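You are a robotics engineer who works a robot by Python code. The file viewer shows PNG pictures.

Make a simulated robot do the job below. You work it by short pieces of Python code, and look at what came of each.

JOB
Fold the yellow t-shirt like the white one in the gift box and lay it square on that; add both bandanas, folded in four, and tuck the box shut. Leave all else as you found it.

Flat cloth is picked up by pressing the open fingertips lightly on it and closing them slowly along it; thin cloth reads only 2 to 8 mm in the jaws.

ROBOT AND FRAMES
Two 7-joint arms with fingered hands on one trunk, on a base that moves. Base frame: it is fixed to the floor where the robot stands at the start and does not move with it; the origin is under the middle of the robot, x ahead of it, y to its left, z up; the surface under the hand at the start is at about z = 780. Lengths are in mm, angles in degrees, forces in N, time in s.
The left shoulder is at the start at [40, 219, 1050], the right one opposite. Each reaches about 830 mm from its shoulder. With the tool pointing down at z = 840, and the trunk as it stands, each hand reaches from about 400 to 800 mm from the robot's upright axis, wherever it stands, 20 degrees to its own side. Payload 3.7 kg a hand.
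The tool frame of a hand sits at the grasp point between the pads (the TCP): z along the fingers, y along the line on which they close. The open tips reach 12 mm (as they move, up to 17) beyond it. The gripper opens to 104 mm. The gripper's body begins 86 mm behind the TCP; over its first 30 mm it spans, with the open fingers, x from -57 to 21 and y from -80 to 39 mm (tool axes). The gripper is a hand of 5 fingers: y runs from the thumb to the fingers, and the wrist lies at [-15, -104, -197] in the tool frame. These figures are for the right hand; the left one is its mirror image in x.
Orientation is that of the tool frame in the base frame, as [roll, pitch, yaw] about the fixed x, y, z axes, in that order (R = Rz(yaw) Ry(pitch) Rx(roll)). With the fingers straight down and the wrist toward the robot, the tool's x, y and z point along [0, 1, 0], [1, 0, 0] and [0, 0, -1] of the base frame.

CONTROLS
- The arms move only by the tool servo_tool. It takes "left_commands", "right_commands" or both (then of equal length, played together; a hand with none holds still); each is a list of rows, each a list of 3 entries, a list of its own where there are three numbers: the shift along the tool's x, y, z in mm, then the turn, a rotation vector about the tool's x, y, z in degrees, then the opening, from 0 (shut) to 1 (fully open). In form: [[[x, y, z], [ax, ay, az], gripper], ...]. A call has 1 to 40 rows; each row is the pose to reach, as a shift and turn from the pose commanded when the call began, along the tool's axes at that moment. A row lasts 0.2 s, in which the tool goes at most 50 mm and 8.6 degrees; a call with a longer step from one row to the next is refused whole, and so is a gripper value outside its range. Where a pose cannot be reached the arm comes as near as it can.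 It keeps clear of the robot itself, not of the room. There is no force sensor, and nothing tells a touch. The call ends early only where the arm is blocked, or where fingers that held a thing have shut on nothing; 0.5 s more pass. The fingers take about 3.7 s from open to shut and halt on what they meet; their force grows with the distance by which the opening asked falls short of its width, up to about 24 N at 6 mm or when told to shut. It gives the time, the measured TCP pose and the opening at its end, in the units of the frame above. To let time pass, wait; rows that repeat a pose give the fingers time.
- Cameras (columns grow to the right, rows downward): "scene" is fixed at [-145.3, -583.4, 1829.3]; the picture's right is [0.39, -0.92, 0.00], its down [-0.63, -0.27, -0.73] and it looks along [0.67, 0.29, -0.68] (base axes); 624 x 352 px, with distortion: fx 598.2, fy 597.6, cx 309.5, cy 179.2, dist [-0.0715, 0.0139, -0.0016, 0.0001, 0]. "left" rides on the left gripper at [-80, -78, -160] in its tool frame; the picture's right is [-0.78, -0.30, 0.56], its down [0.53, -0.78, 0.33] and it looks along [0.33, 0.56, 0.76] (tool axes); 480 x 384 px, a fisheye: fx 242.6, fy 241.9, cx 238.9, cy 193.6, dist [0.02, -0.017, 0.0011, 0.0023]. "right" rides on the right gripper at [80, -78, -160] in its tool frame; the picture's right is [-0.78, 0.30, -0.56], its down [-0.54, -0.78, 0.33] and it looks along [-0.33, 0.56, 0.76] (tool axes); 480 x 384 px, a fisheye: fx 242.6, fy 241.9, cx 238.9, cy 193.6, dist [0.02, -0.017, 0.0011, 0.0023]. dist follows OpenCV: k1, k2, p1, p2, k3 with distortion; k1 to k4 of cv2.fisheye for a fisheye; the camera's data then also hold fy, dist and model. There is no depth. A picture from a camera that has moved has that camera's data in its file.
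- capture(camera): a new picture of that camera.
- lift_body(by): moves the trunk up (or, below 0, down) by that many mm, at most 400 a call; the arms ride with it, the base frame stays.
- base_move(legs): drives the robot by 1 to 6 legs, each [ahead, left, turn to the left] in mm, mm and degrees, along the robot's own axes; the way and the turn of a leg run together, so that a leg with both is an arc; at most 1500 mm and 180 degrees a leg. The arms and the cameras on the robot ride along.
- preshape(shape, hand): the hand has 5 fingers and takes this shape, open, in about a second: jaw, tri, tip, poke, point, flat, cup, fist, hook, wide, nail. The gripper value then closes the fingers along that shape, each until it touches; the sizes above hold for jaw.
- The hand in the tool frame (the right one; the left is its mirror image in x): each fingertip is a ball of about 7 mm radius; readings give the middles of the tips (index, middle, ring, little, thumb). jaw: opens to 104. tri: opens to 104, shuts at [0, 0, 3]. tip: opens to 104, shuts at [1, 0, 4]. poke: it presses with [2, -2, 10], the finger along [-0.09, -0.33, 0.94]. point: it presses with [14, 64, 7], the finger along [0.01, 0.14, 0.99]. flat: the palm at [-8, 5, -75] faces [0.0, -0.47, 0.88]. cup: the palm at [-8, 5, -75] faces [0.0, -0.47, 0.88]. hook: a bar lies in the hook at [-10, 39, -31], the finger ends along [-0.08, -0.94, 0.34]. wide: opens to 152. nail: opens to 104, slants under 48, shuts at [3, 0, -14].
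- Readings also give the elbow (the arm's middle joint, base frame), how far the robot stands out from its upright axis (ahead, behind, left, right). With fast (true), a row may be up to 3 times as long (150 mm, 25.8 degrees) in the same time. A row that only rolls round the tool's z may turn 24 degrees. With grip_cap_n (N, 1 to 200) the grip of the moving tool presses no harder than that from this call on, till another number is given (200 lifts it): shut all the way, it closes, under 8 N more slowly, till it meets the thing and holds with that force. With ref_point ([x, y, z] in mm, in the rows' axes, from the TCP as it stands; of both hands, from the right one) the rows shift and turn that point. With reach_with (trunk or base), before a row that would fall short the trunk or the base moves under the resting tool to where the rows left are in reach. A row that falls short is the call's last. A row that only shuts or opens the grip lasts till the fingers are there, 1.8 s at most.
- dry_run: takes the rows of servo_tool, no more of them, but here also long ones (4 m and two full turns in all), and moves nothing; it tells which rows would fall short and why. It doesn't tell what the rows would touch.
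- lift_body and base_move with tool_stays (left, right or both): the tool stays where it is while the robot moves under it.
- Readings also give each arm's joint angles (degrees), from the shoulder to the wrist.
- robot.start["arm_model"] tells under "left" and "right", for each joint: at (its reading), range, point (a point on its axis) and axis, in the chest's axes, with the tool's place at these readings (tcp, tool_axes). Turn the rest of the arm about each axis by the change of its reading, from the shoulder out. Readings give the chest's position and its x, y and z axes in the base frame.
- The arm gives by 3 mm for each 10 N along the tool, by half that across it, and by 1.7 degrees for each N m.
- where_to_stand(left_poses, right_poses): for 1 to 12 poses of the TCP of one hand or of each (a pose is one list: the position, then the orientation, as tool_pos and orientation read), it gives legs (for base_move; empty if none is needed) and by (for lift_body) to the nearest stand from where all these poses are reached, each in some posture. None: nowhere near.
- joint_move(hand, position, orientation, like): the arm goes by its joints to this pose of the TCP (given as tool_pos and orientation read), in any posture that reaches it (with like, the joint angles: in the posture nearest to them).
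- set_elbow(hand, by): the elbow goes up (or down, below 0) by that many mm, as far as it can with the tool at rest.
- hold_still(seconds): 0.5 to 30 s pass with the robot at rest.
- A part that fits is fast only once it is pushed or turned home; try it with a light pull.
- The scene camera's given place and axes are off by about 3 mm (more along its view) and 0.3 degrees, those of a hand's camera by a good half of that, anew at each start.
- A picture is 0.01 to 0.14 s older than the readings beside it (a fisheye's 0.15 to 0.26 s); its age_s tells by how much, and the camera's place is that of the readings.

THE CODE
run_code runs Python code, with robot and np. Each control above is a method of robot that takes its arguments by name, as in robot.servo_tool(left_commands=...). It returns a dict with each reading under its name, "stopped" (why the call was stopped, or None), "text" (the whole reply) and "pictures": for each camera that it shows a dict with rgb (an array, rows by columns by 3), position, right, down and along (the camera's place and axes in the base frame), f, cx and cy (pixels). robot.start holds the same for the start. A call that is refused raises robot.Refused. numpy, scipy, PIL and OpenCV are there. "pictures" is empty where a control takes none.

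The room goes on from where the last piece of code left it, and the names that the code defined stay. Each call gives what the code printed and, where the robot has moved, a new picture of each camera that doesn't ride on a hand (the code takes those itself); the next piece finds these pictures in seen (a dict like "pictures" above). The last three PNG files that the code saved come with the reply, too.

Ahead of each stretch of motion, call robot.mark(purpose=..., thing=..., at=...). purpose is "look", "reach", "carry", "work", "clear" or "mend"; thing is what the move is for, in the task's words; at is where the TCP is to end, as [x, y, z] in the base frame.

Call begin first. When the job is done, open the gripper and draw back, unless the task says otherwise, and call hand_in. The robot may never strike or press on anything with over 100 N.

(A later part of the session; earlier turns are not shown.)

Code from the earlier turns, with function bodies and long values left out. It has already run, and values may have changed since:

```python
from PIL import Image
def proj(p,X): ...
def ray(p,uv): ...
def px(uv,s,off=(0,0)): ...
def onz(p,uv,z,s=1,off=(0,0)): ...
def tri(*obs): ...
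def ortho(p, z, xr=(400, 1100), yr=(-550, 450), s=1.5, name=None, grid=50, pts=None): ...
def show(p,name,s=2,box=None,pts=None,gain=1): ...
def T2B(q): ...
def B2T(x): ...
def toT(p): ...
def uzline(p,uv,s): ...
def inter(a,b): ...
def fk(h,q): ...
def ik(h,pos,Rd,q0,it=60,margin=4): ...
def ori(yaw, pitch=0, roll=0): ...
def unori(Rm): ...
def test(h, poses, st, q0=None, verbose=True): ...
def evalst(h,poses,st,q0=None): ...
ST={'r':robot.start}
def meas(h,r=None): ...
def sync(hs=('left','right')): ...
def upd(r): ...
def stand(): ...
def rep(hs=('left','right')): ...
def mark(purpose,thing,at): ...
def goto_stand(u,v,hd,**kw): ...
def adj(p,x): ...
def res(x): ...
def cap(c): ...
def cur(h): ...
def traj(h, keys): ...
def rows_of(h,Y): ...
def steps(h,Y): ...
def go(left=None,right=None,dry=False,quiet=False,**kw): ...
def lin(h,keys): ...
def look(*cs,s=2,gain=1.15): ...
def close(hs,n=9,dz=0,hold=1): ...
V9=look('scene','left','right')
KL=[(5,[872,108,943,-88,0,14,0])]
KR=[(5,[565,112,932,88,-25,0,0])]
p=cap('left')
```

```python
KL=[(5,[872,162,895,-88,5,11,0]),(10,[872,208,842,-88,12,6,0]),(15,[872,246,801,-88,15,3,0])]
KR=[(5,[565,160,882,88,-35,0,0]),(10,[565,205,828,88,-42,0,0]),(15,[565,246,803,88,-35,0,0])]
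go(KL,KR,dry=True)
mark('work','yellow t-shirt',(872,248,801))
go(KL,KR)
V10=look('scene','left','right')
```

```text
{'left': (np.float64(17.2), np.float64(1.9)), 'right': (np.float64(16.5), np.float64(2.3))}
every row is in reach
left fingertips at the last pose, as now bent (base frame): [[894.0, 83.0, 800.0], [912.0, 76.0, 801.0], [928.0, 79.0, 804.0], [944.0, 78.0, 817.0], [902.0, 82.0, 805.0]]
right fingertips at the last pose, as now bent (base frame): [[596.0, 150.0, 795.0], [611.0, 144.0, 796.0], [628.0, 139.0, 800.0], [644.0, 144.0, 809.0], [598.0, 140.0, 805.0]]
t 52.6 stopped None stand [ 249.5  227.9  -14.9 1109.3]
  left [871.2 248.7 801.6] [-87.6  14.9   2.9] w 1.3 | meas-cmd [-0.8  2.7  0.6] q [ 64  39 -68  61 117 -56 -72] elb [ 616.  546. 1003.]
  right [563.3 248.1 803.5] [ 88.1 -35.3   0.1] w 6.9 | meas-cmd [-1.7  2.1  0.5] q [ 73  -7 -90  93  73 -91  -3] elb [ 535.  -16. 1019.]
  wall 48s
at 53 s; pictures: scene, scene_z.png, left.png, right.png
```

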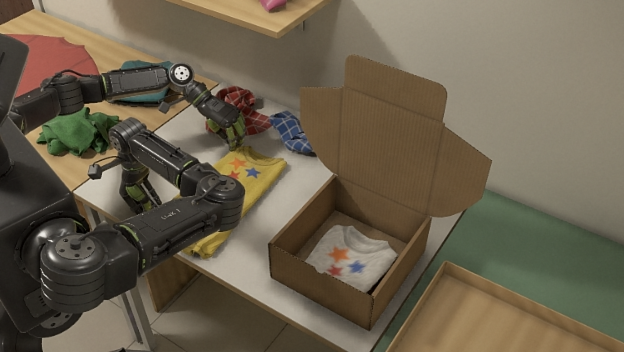

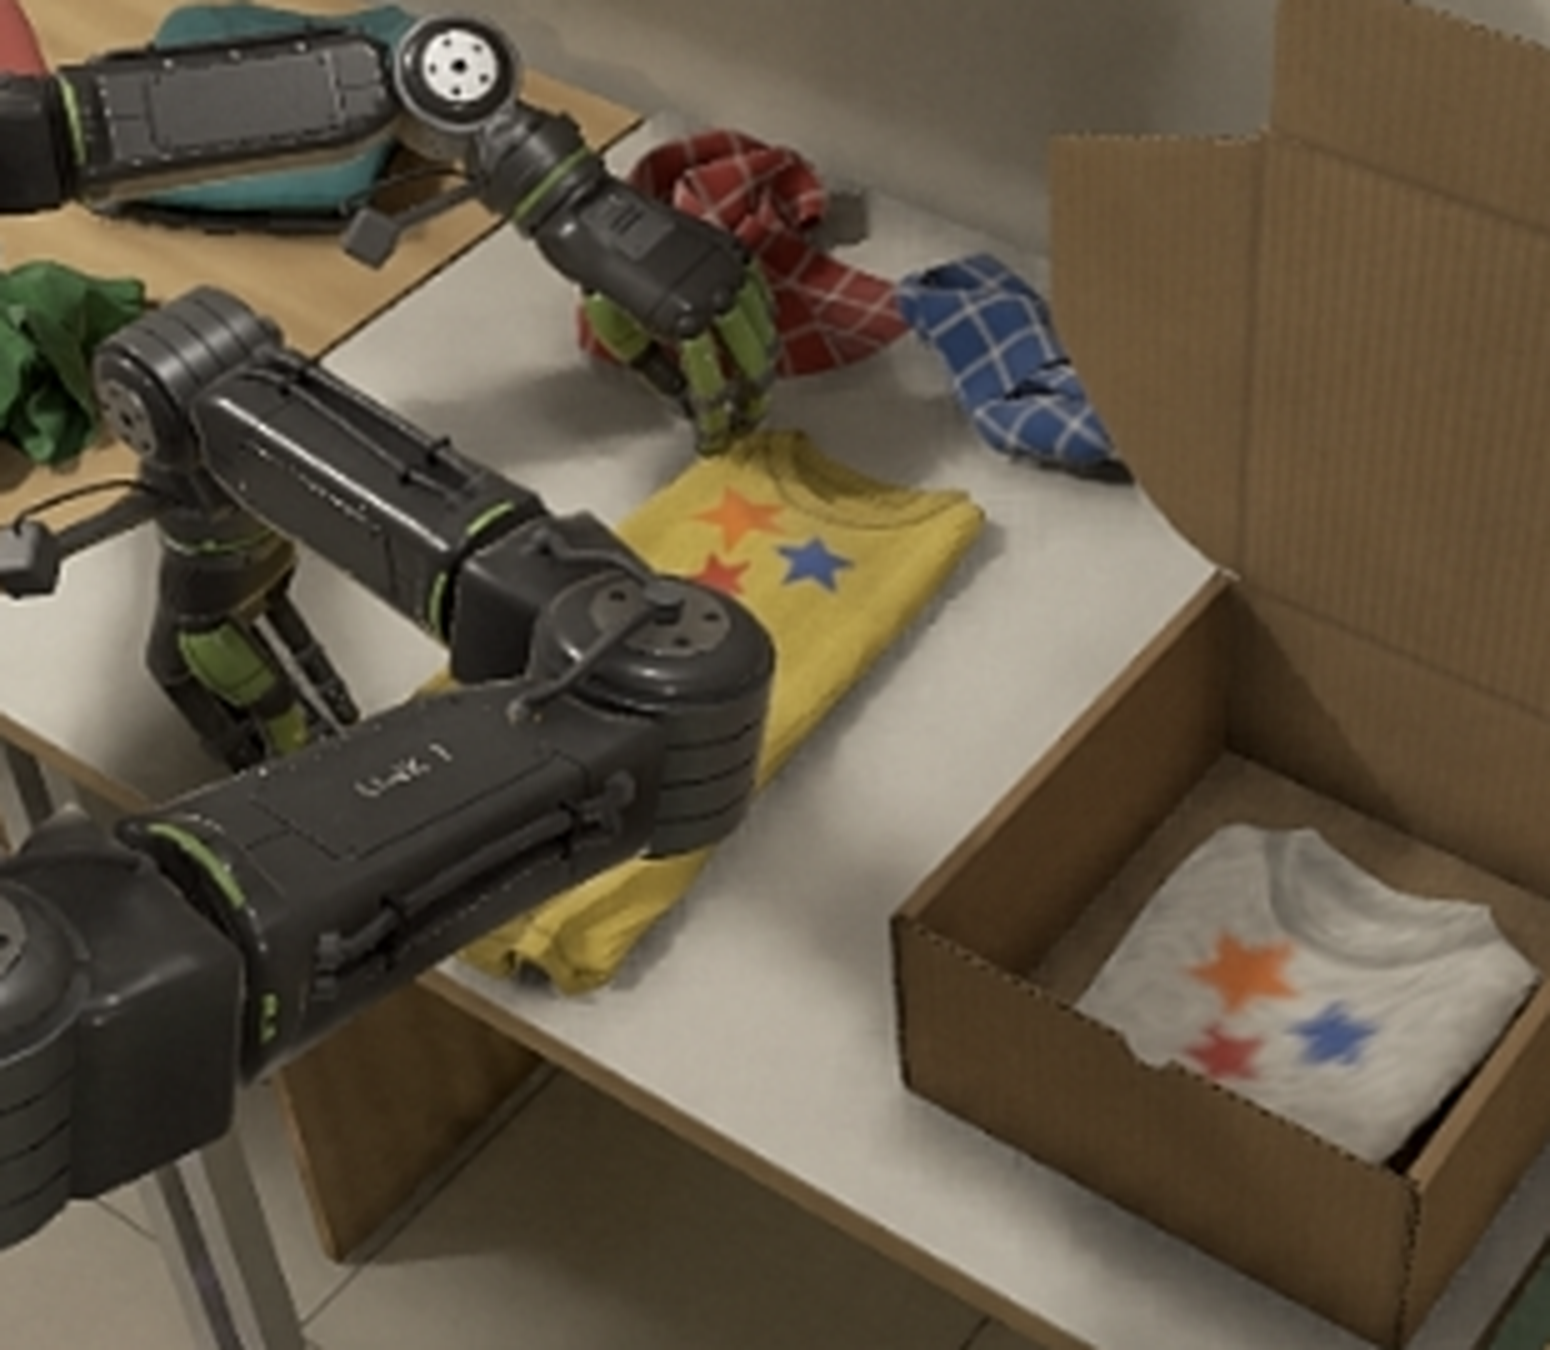

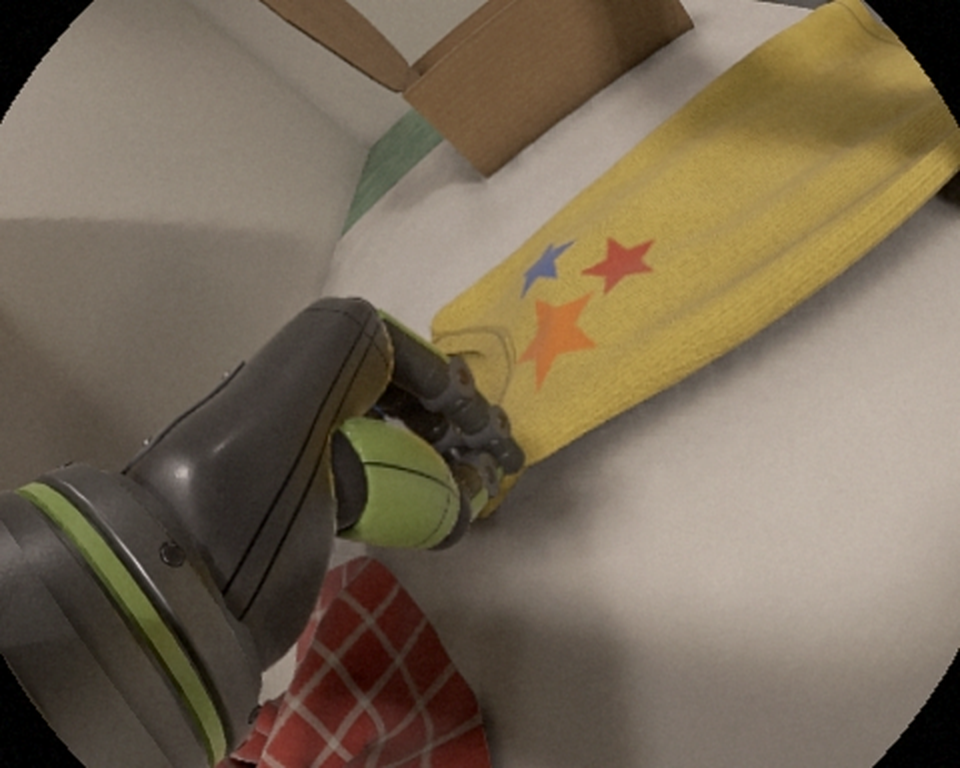

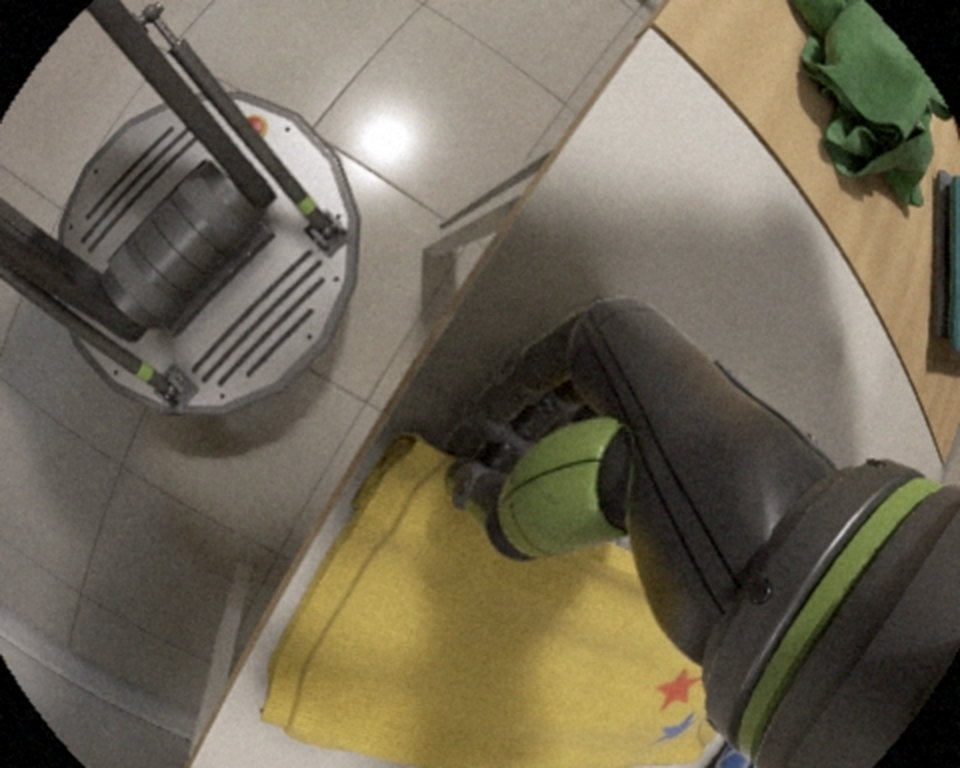

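```python
KL=[(2,[872,247,804,-88,15,3,.1]),(6,[872,252,815,-88,12,3,.35]),(9,[865,255,860,-88,5,3,.4]),(15,[800,300,900,-80,0,0,.4])]
KR=[(2,[565,248,807,88,-35,0,.14]),(6,[565,256,820,88,-30,0,.35]),(9,[567,245,865,88,-18,0,.4]),(15,[600,130,900,80,0,0,.4])]
print(steps('left',traj('left',KL)),steps('right',traj('right',KR)))
mark('clear','yellow t-shirt',(800,300,900))
go(KL,KR)
V11=look('scene','left','right')
o1=ortho(V11['left'],795,(500,960),(20,330),2.3,grid=20);o2=ortho(V11['right'],795,(500,960),(20,330),2.3,grid=20)
Image.fromarray(np.hstack([o1,o2])).save('o1.png')
```

```text
(np.float64(19.4), np.float64(2.8)) (np.float64(27.5), np.float64(4.6))
t 56.1 stopped None stand [ 249.5  227.9  -14.9 1109.8]
  left [799.2 302.4 901.1] [-80.    0.2   0. ] w 40.3 | meas-cmd [-0.8  2.4  1.1] q [ 79  56 -76  92 104 -63 -34] elb [ 592.  620. 1078.]
  right [598.5 132.  900.8] [80.  -0.4  0.2] w 41.9 | meas-cmd [-1.5  2.   0.8] q [ 68  32 -66 114  88 -73 -18] elb [ 446. -210. 1013.]
  wall 13s
at 56 s; pictures: scene, left.png, right.png, o1.png
```

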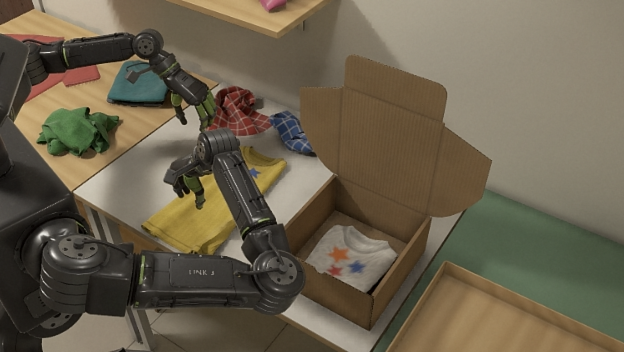

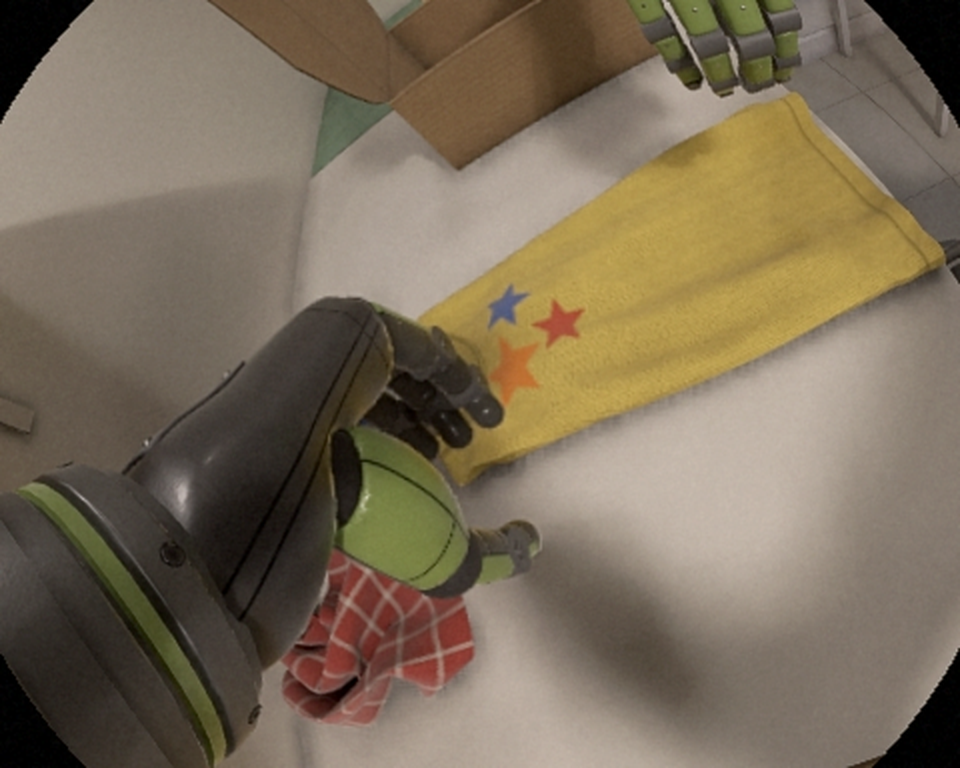

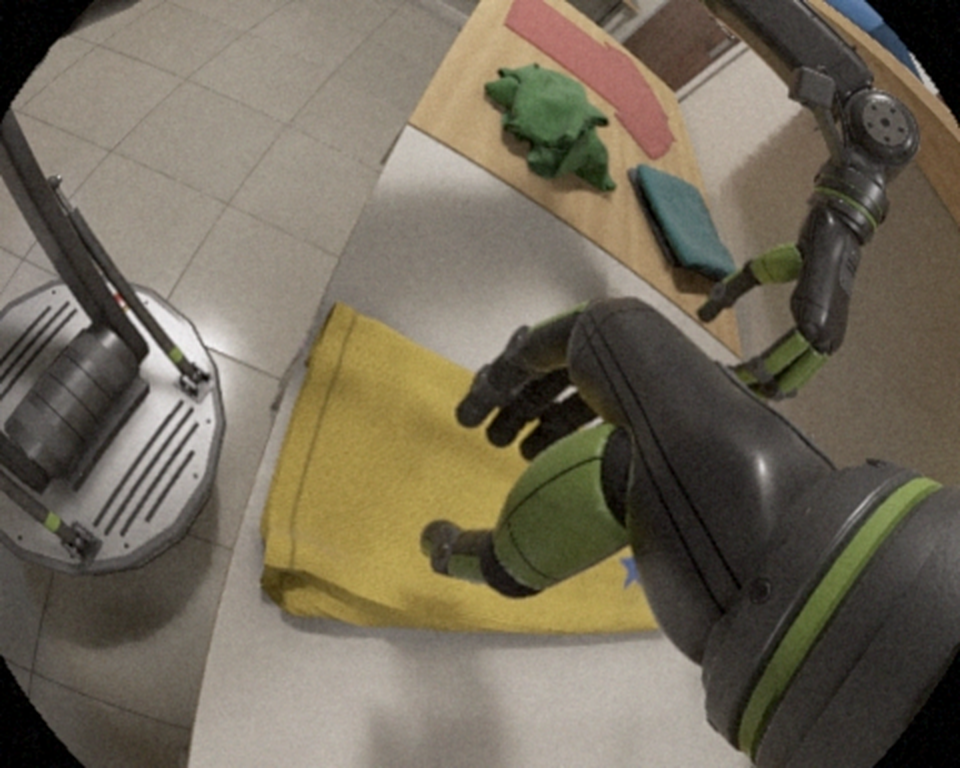

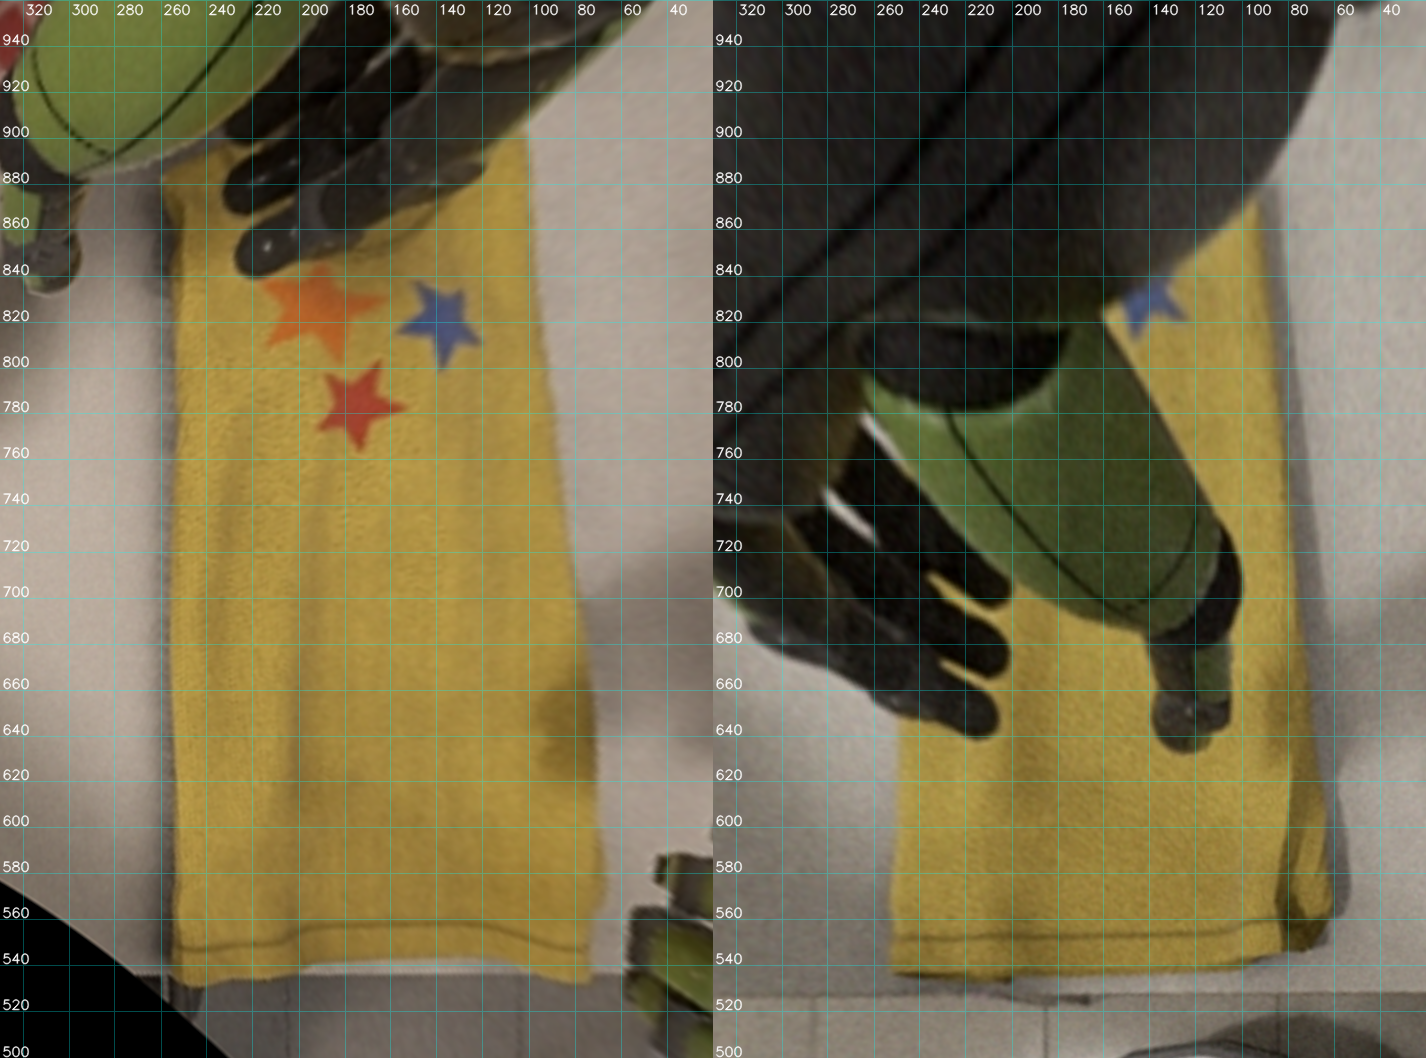

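```python
KR=[(5,[640,20,950,58,0,0,.4]),(12,[690,-140,980,25,0,0,.4])]
KL=[(5,[720,290,900,-82,0,0,.36]),(11,[590,150,860,-86,0,0,.33]),(14,[564,110,822,-88,0,0,.33])]
go(KL,KR,dry=True)
test('left',[[564,108,790,-88,0,0],[564,150,860,-88,-25,0],[564,100,805,-88,-40,0]],stand(),np.array(ST['r']['left_joint angles']))
mark('mend','yellow t-shirt',(564,110,822))
go(KL,KR)
V12=look('scene','left')
ortho(V12['left'],790,(500,760),(20,280),3.5,'o1.png',grid=20,pts=[(564,110)]);
```

```text
{'left': (np.float64(39.6), np.float64(0.8)), 'right': (np.float64(31.1), np.float64(6.0))}
every row is in reach
left fingertips at the last pose, as now bent (base frame): [[564.0, -19.0, 819.0], [581.0, -21.0, 819.0], [597.0, -24.0, 823.0], [612.0, -28.0, 835.0], [578.0, 37.0, 820.0]]
right fingertips at the last pose, as now bent (base frame): [[678.0, -247.0, 978.0], [682.0, -264.0, 978.0], [687.0, -280.0, 982.0], [692.0, -294.0, 994.0], [624.0, -268.0, 979.0]]
left [564, 108, 790, -88, 0, 0] err 0.0 [ 67.  30. -91. 120.  54. -54.  21.] elbow [634. 500. 999.] wrist [575. 213. 987.]
left [564, 150, 860, -88, -25, 0] err 0.0 [ 84.  21. -89. 116.  80. -80.  22.] elbow [ 660.  444. 1079.] wrist [ 579.  162. 1083.]
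left [564, 100, 805, -88, -40, 0] err 0.0 [ 81.   1. -97.  92.  82. -86.  18.] elbow [ 644.  338. 1061.] wrist [ 581.   54. 1023.]
t 60.1 stopped None stand [ 249.5  227.9  -14.9 1109.7]
  left [563.9 112.8 823.5] [-88.1  -0.   -0.1] w 34.6 | meas-cmd [-0.1  2.8  1.5] q [ 71  32 -89 124  59 -56  22] elb [ 637.  505. 1022.]
  right [ 688.8 -137.3  981.6] [25.  -0.2 -0.1] w 41.9 | meas-cmd [-1.2  2.7  1.6] q [ 75  56 -56 100  84 -76   0] elb [ 346. -292. 1071.]
  wall 4s
at 60 s; pictures: scene, scene_z.png, left.png, o1.png
```

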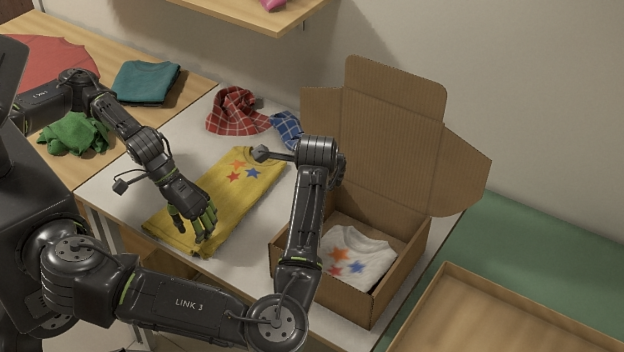

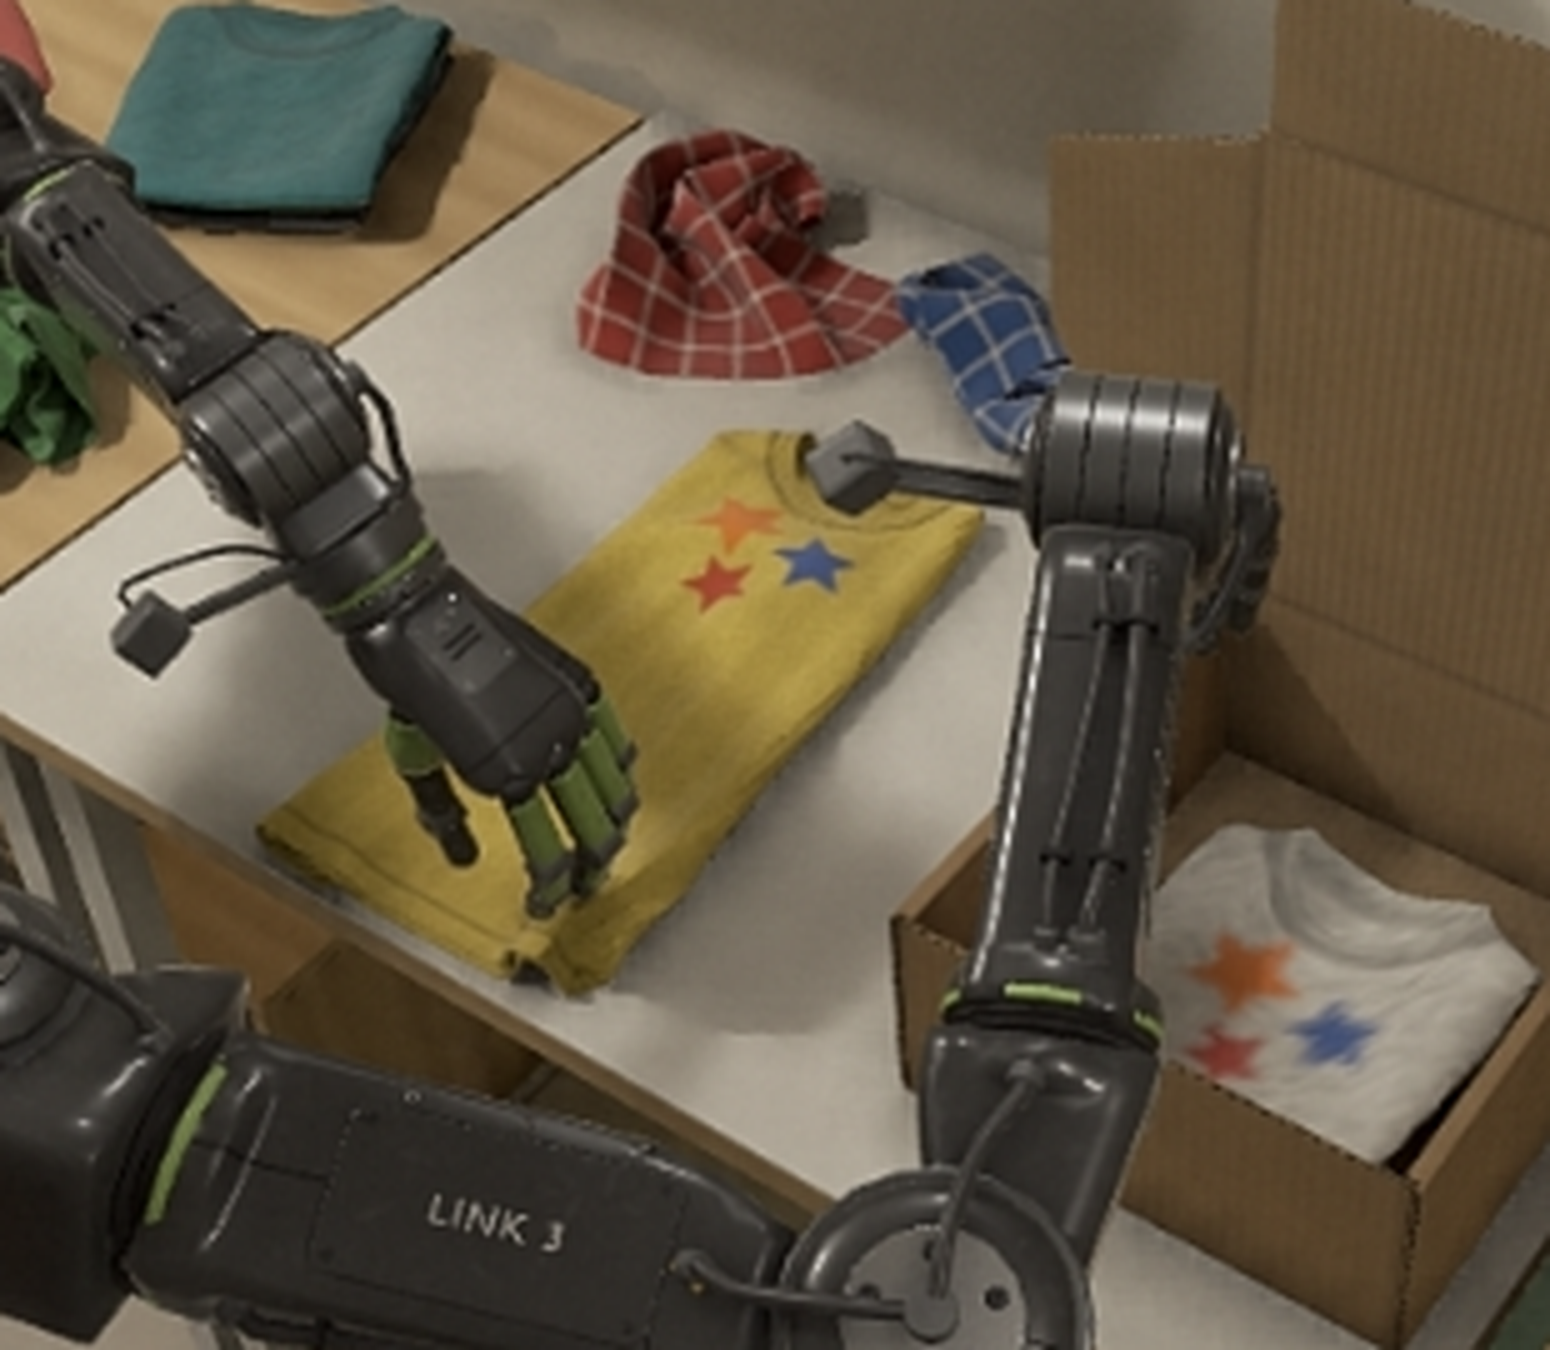

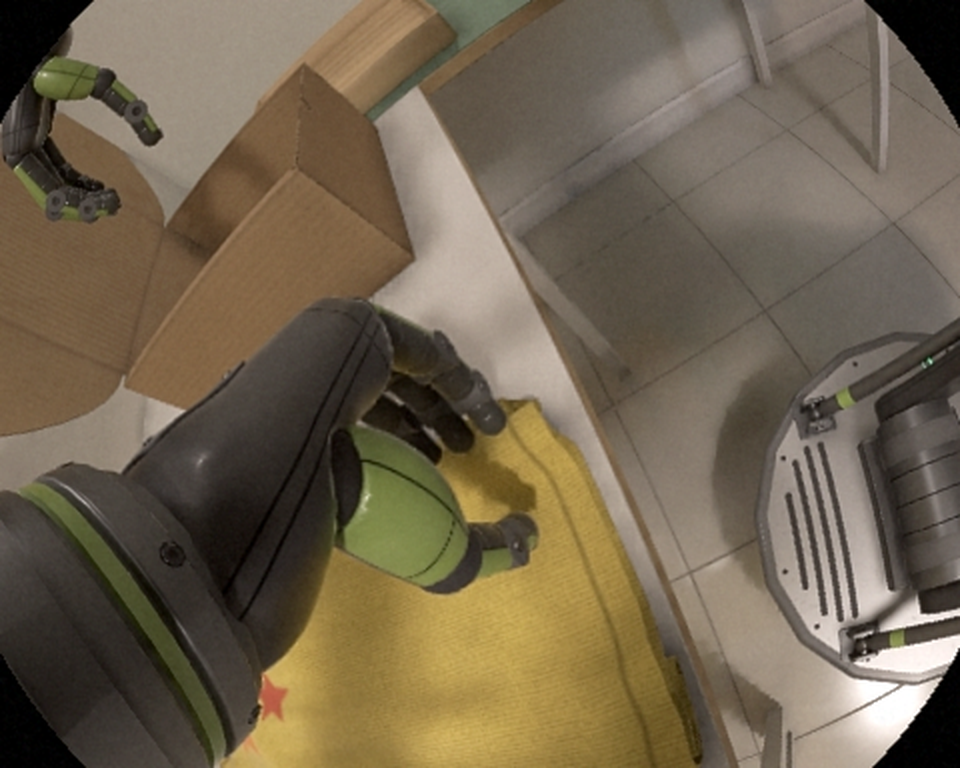

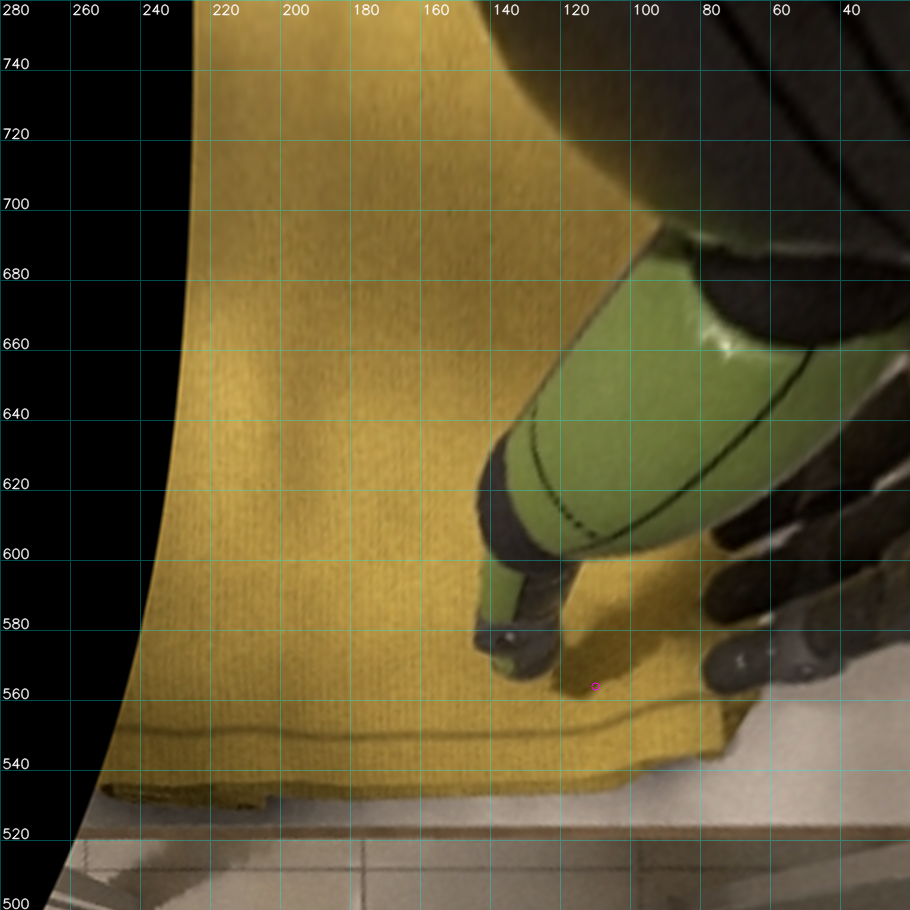

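```python
mark('mend','yellow t-shirt',(562,116,790))
r=go([(4,[562,113,787,-88,0,0,.33])])
d=meas('left')[0][2]-787-1.2; print('press',d)
close(['left'],n=8,dz=float(np.clip(d-2.8,-3,3)))
p=cap('left');show(p,'a.png',6,(180,160,360,320),gain=1.2)
```

```text
t 61.2 stopped None stand [ 249.5  227.9  -14.9 1109.7]
  left [561.2 114.  793. ] [-88.2   0.5   0. ] w 34.6 | meas-cmd [-0.8  1.   6. ] q [ 67  32 -91 122  54 -53  21] elb [ 629.  509. 1002.]
  wall 9s
press 4.8
t 63.8 stopped None stand [ 249.5  227.9  -14.9 1109.6]
  left [561.  114.6 793.2] [-88.1   0.3  -0.2] w 5.0 | meas-cmd [-1.   1.6  4.2] q [ 67  33 -91 122  54 -54  21] elb [ 629.  509. 1003.]
  wall 32s
left [[-5.1, 10.3, 3.6], [11.3, 6.9, 2.3], [27.3, 5.5, -0.7], [42.0, 6.7, -12.2], [-0.6, -1.4, -0.7]]
at 64 s; pictures: scene, a.png
```

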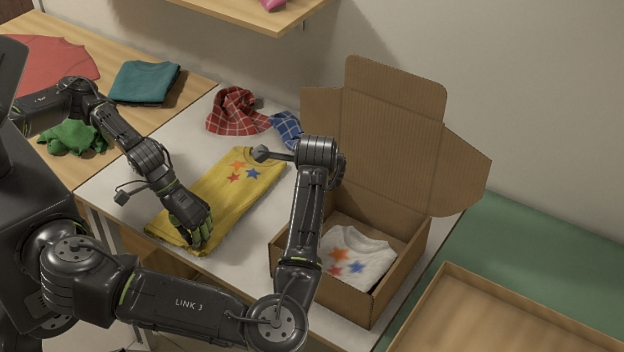

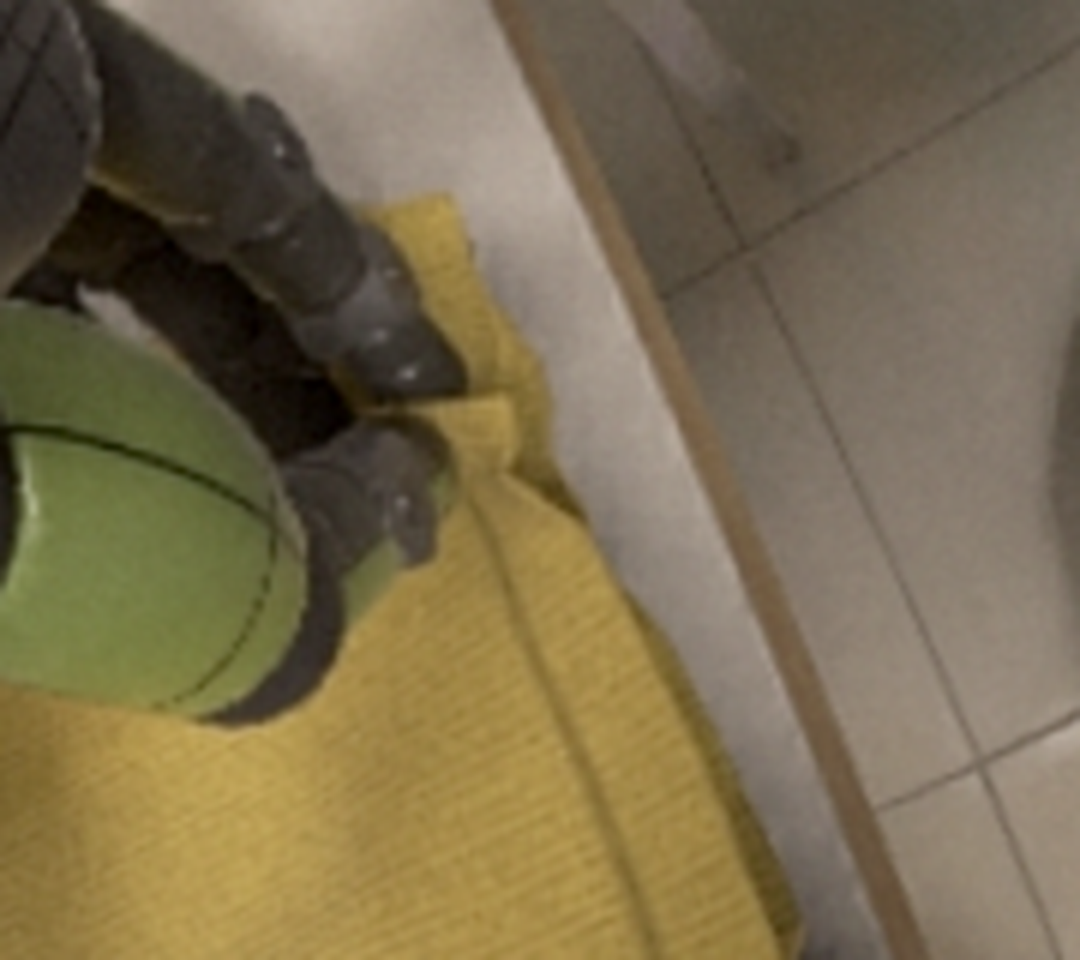

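```python
mark('mend','yellow t-shirt',(563,137,860))
go([(7,[564,135,860,-88,-22,0,0])])
V13=look('scene'); p=cap('left');show(p,'a.png',6,(180,160,360,340),gain=1.2)
```

```text
t 66.3 stopped None stand [ 249.5  227.9  -14.9 1109.8]
  left [563.  137.3 860.8] [-88.1 -21.9  -0.1] w 1.7 | meas-cmd [-1.   2.3  0.8] q [ 83  22 -88 117  78 -78  22] elb [ 657.  445. 1074.]
  wall 23s
at 67 s; pictures: scene, scene_z.png, a.png
```

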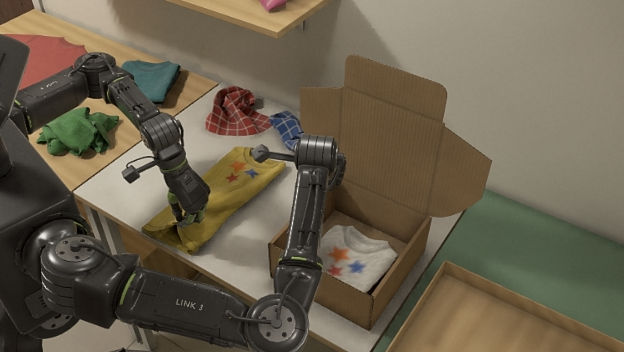

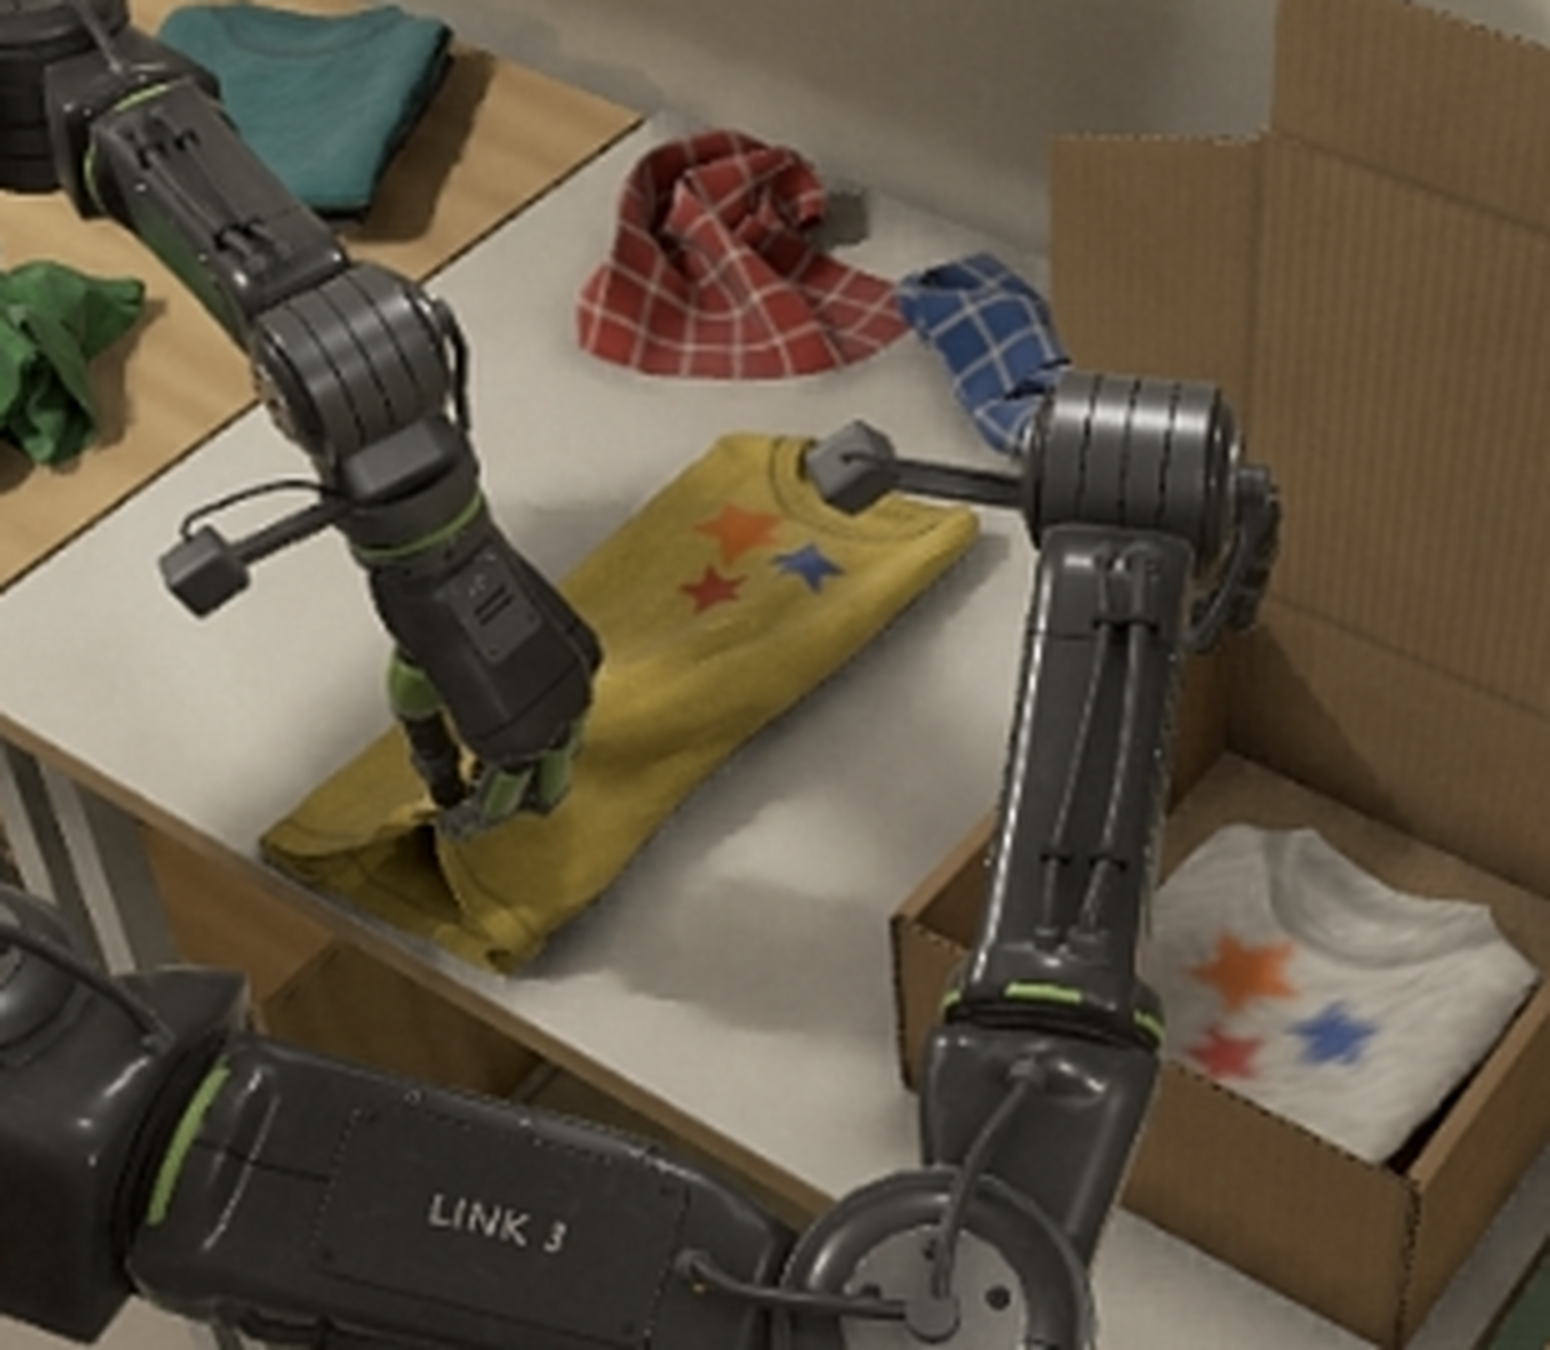

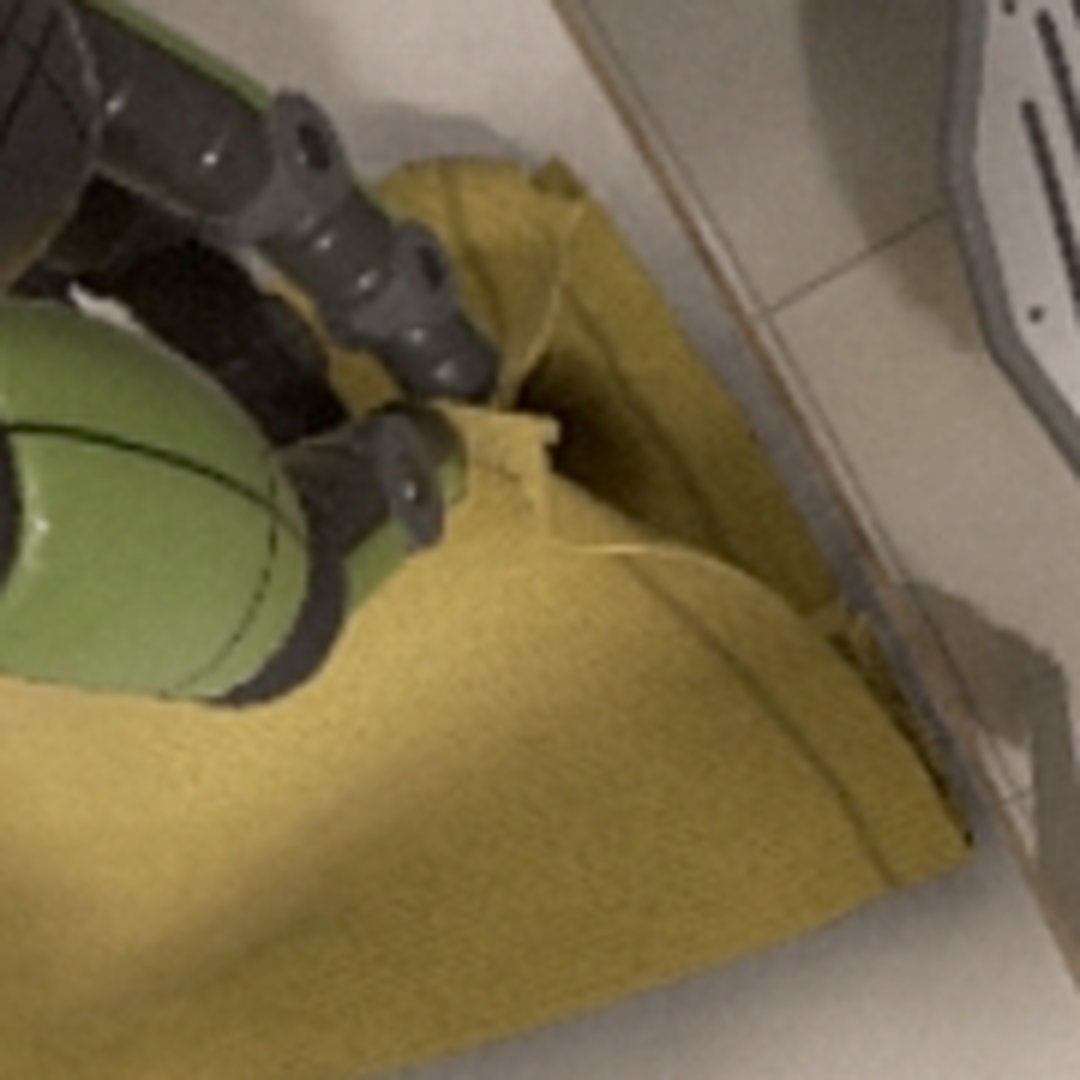

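```python
for uv in [(555,160),(440,160),(585,195),(850,620),(970,845)]:
    print(uv,onz(p,uv,788,6,(180,160)).round())
for uv in [(500,972),(545,945),(262,848),(640,850)]: print(uv,onz(V13['scene'],uv,786,5,(90,60)).round())
show(V13['scene'],'b.png',14,(135,195,235,265),gain=1.6)
pr=cap('right');show(pr,'right.png',2)
```

```text
(555, 160) [538. 100. 788.]
(440, 160) [557.  89. 788.]
(585, 195) [536. 108. 788.]
(850, 620) [531. 197. 788.]
(970, 845) [530. 244. 788.]
(500, 972) [540. 101. 786.]
(545, 945) [563.  94. 786.]
(262, 848) [534. 245. 786.]
(640, 850) [632.  96. 786.]
at 67 s; pictures: b.png, right.png
```

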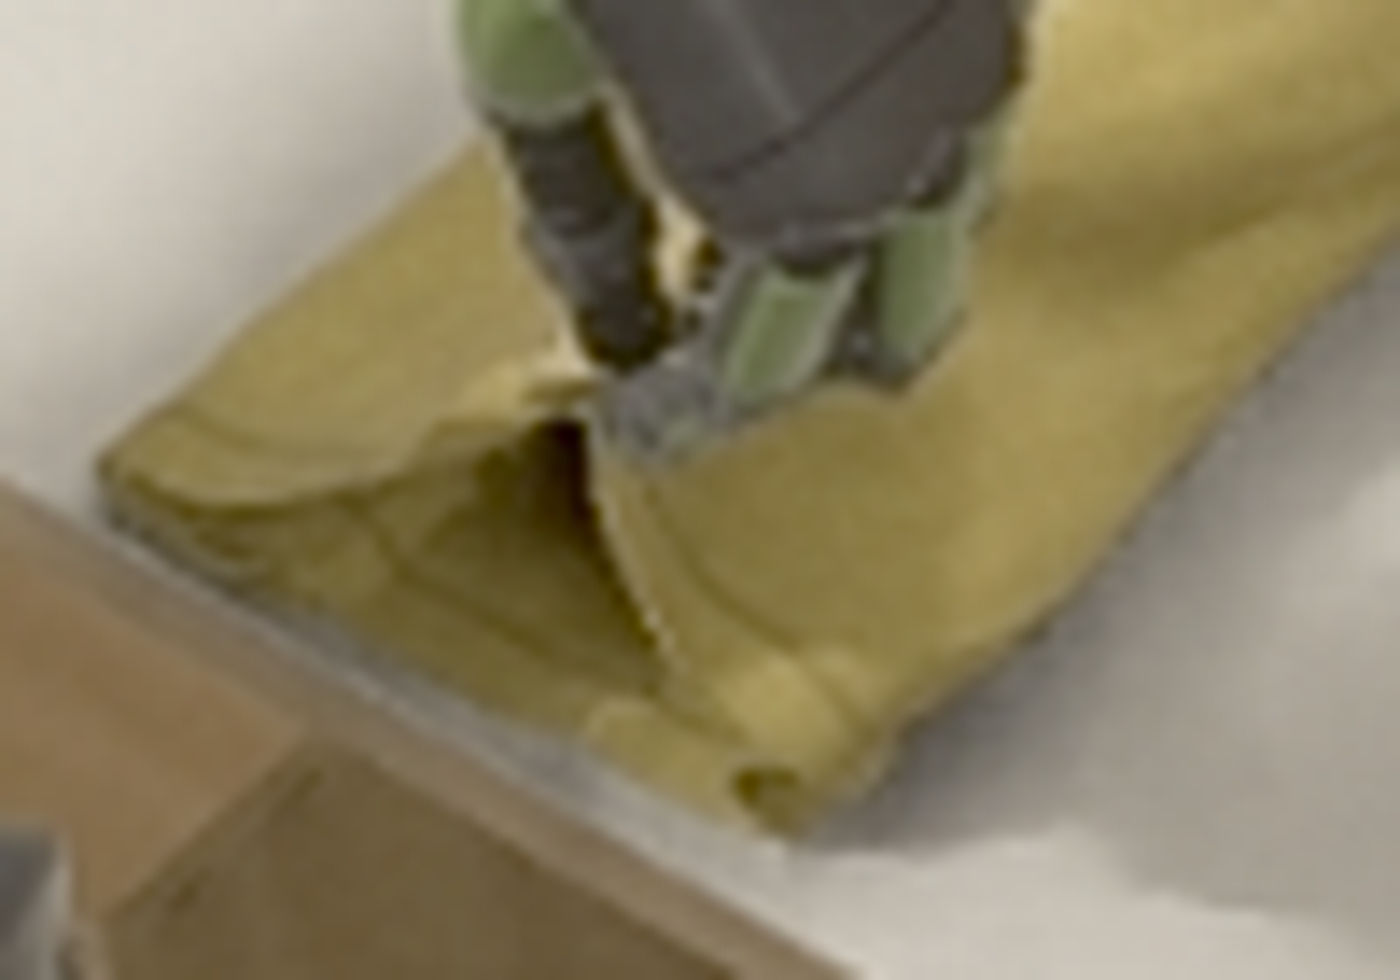

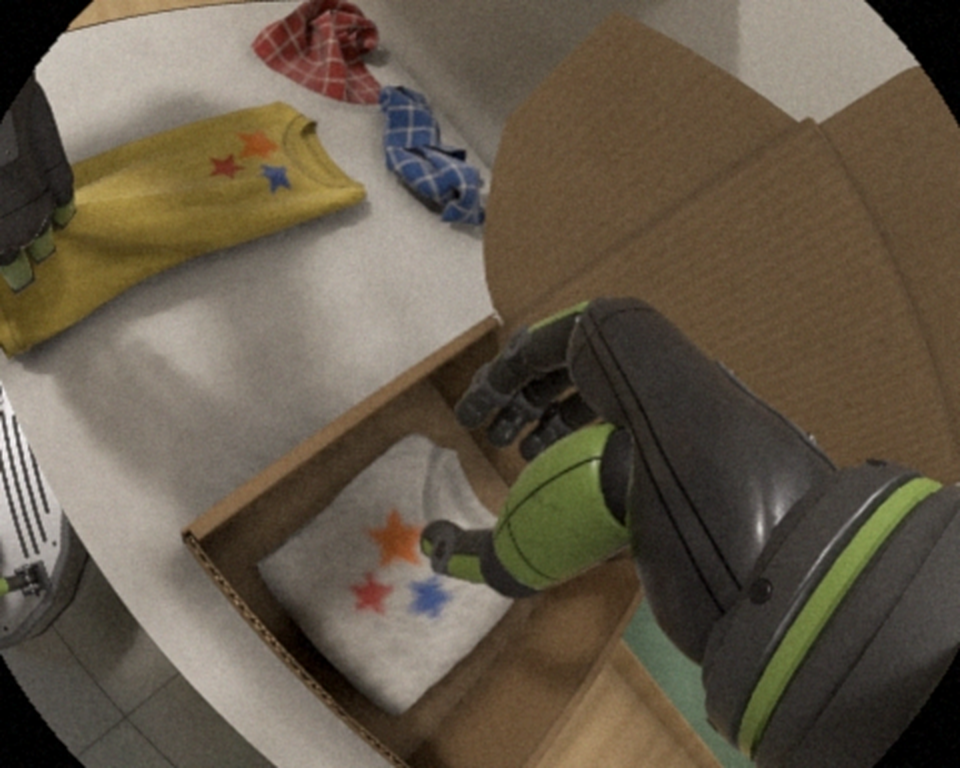

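```python
mark('mend','yellow t-shirt',(561,100,806))
go([(4,[562,122,830,-88,-30,0,0]),(8,[560,97,806,-88,-30,0,0])])
mark('clear','yellow t-shirt',(640,230,880))
go([(2,[560,96,809,-88,-30,0,.1]),(5,[560,92,822,-88,-25,0,.33]),(8,[566,105,865,-86,-15,0,.36]),(15,[660,240,885,-62,0,0,.4])])
V14=look('scene','left','right')
o1=ortho(V14['left'],795,(500,960),(20,330),2.3,grid=20);o2=ortho(V14['right'],795,(500,960),(20,330),2.3,grid=20)
Image.fromarray(np.hstack([o1,o2])).save('o1.png'); show(V14['scene'],'scene_z.png',5,(90,60,400,330))
```

```text
t 68.5 stopped None stand [ 249.5  227.9  -14.9 1108.9]
  left [559.6  99.3 806.5] [-88.1 -30.1   0. ] w 1.7 | meas-cmd [-0.4  2.3  0.5] q [ 80   9 -95 103  77 -80  22] elb [ 650.  376. 1055.]
  wall 17s
t 72.1 stopped None stand [ 249.5  227.9  -14.9 1110.4]
  left [658.9 243.2 885.9] [-62.2   0.2  -0.1] w 39.6 | meas-cmd [-1.1  3.2  0.9] q [ 76  59 -80 130  67 -59  27] elb [ 578.  634. 1069.]
  wall 14s
at 72 s; pictures: scene, right.png, o1.png, scene_z.png
```

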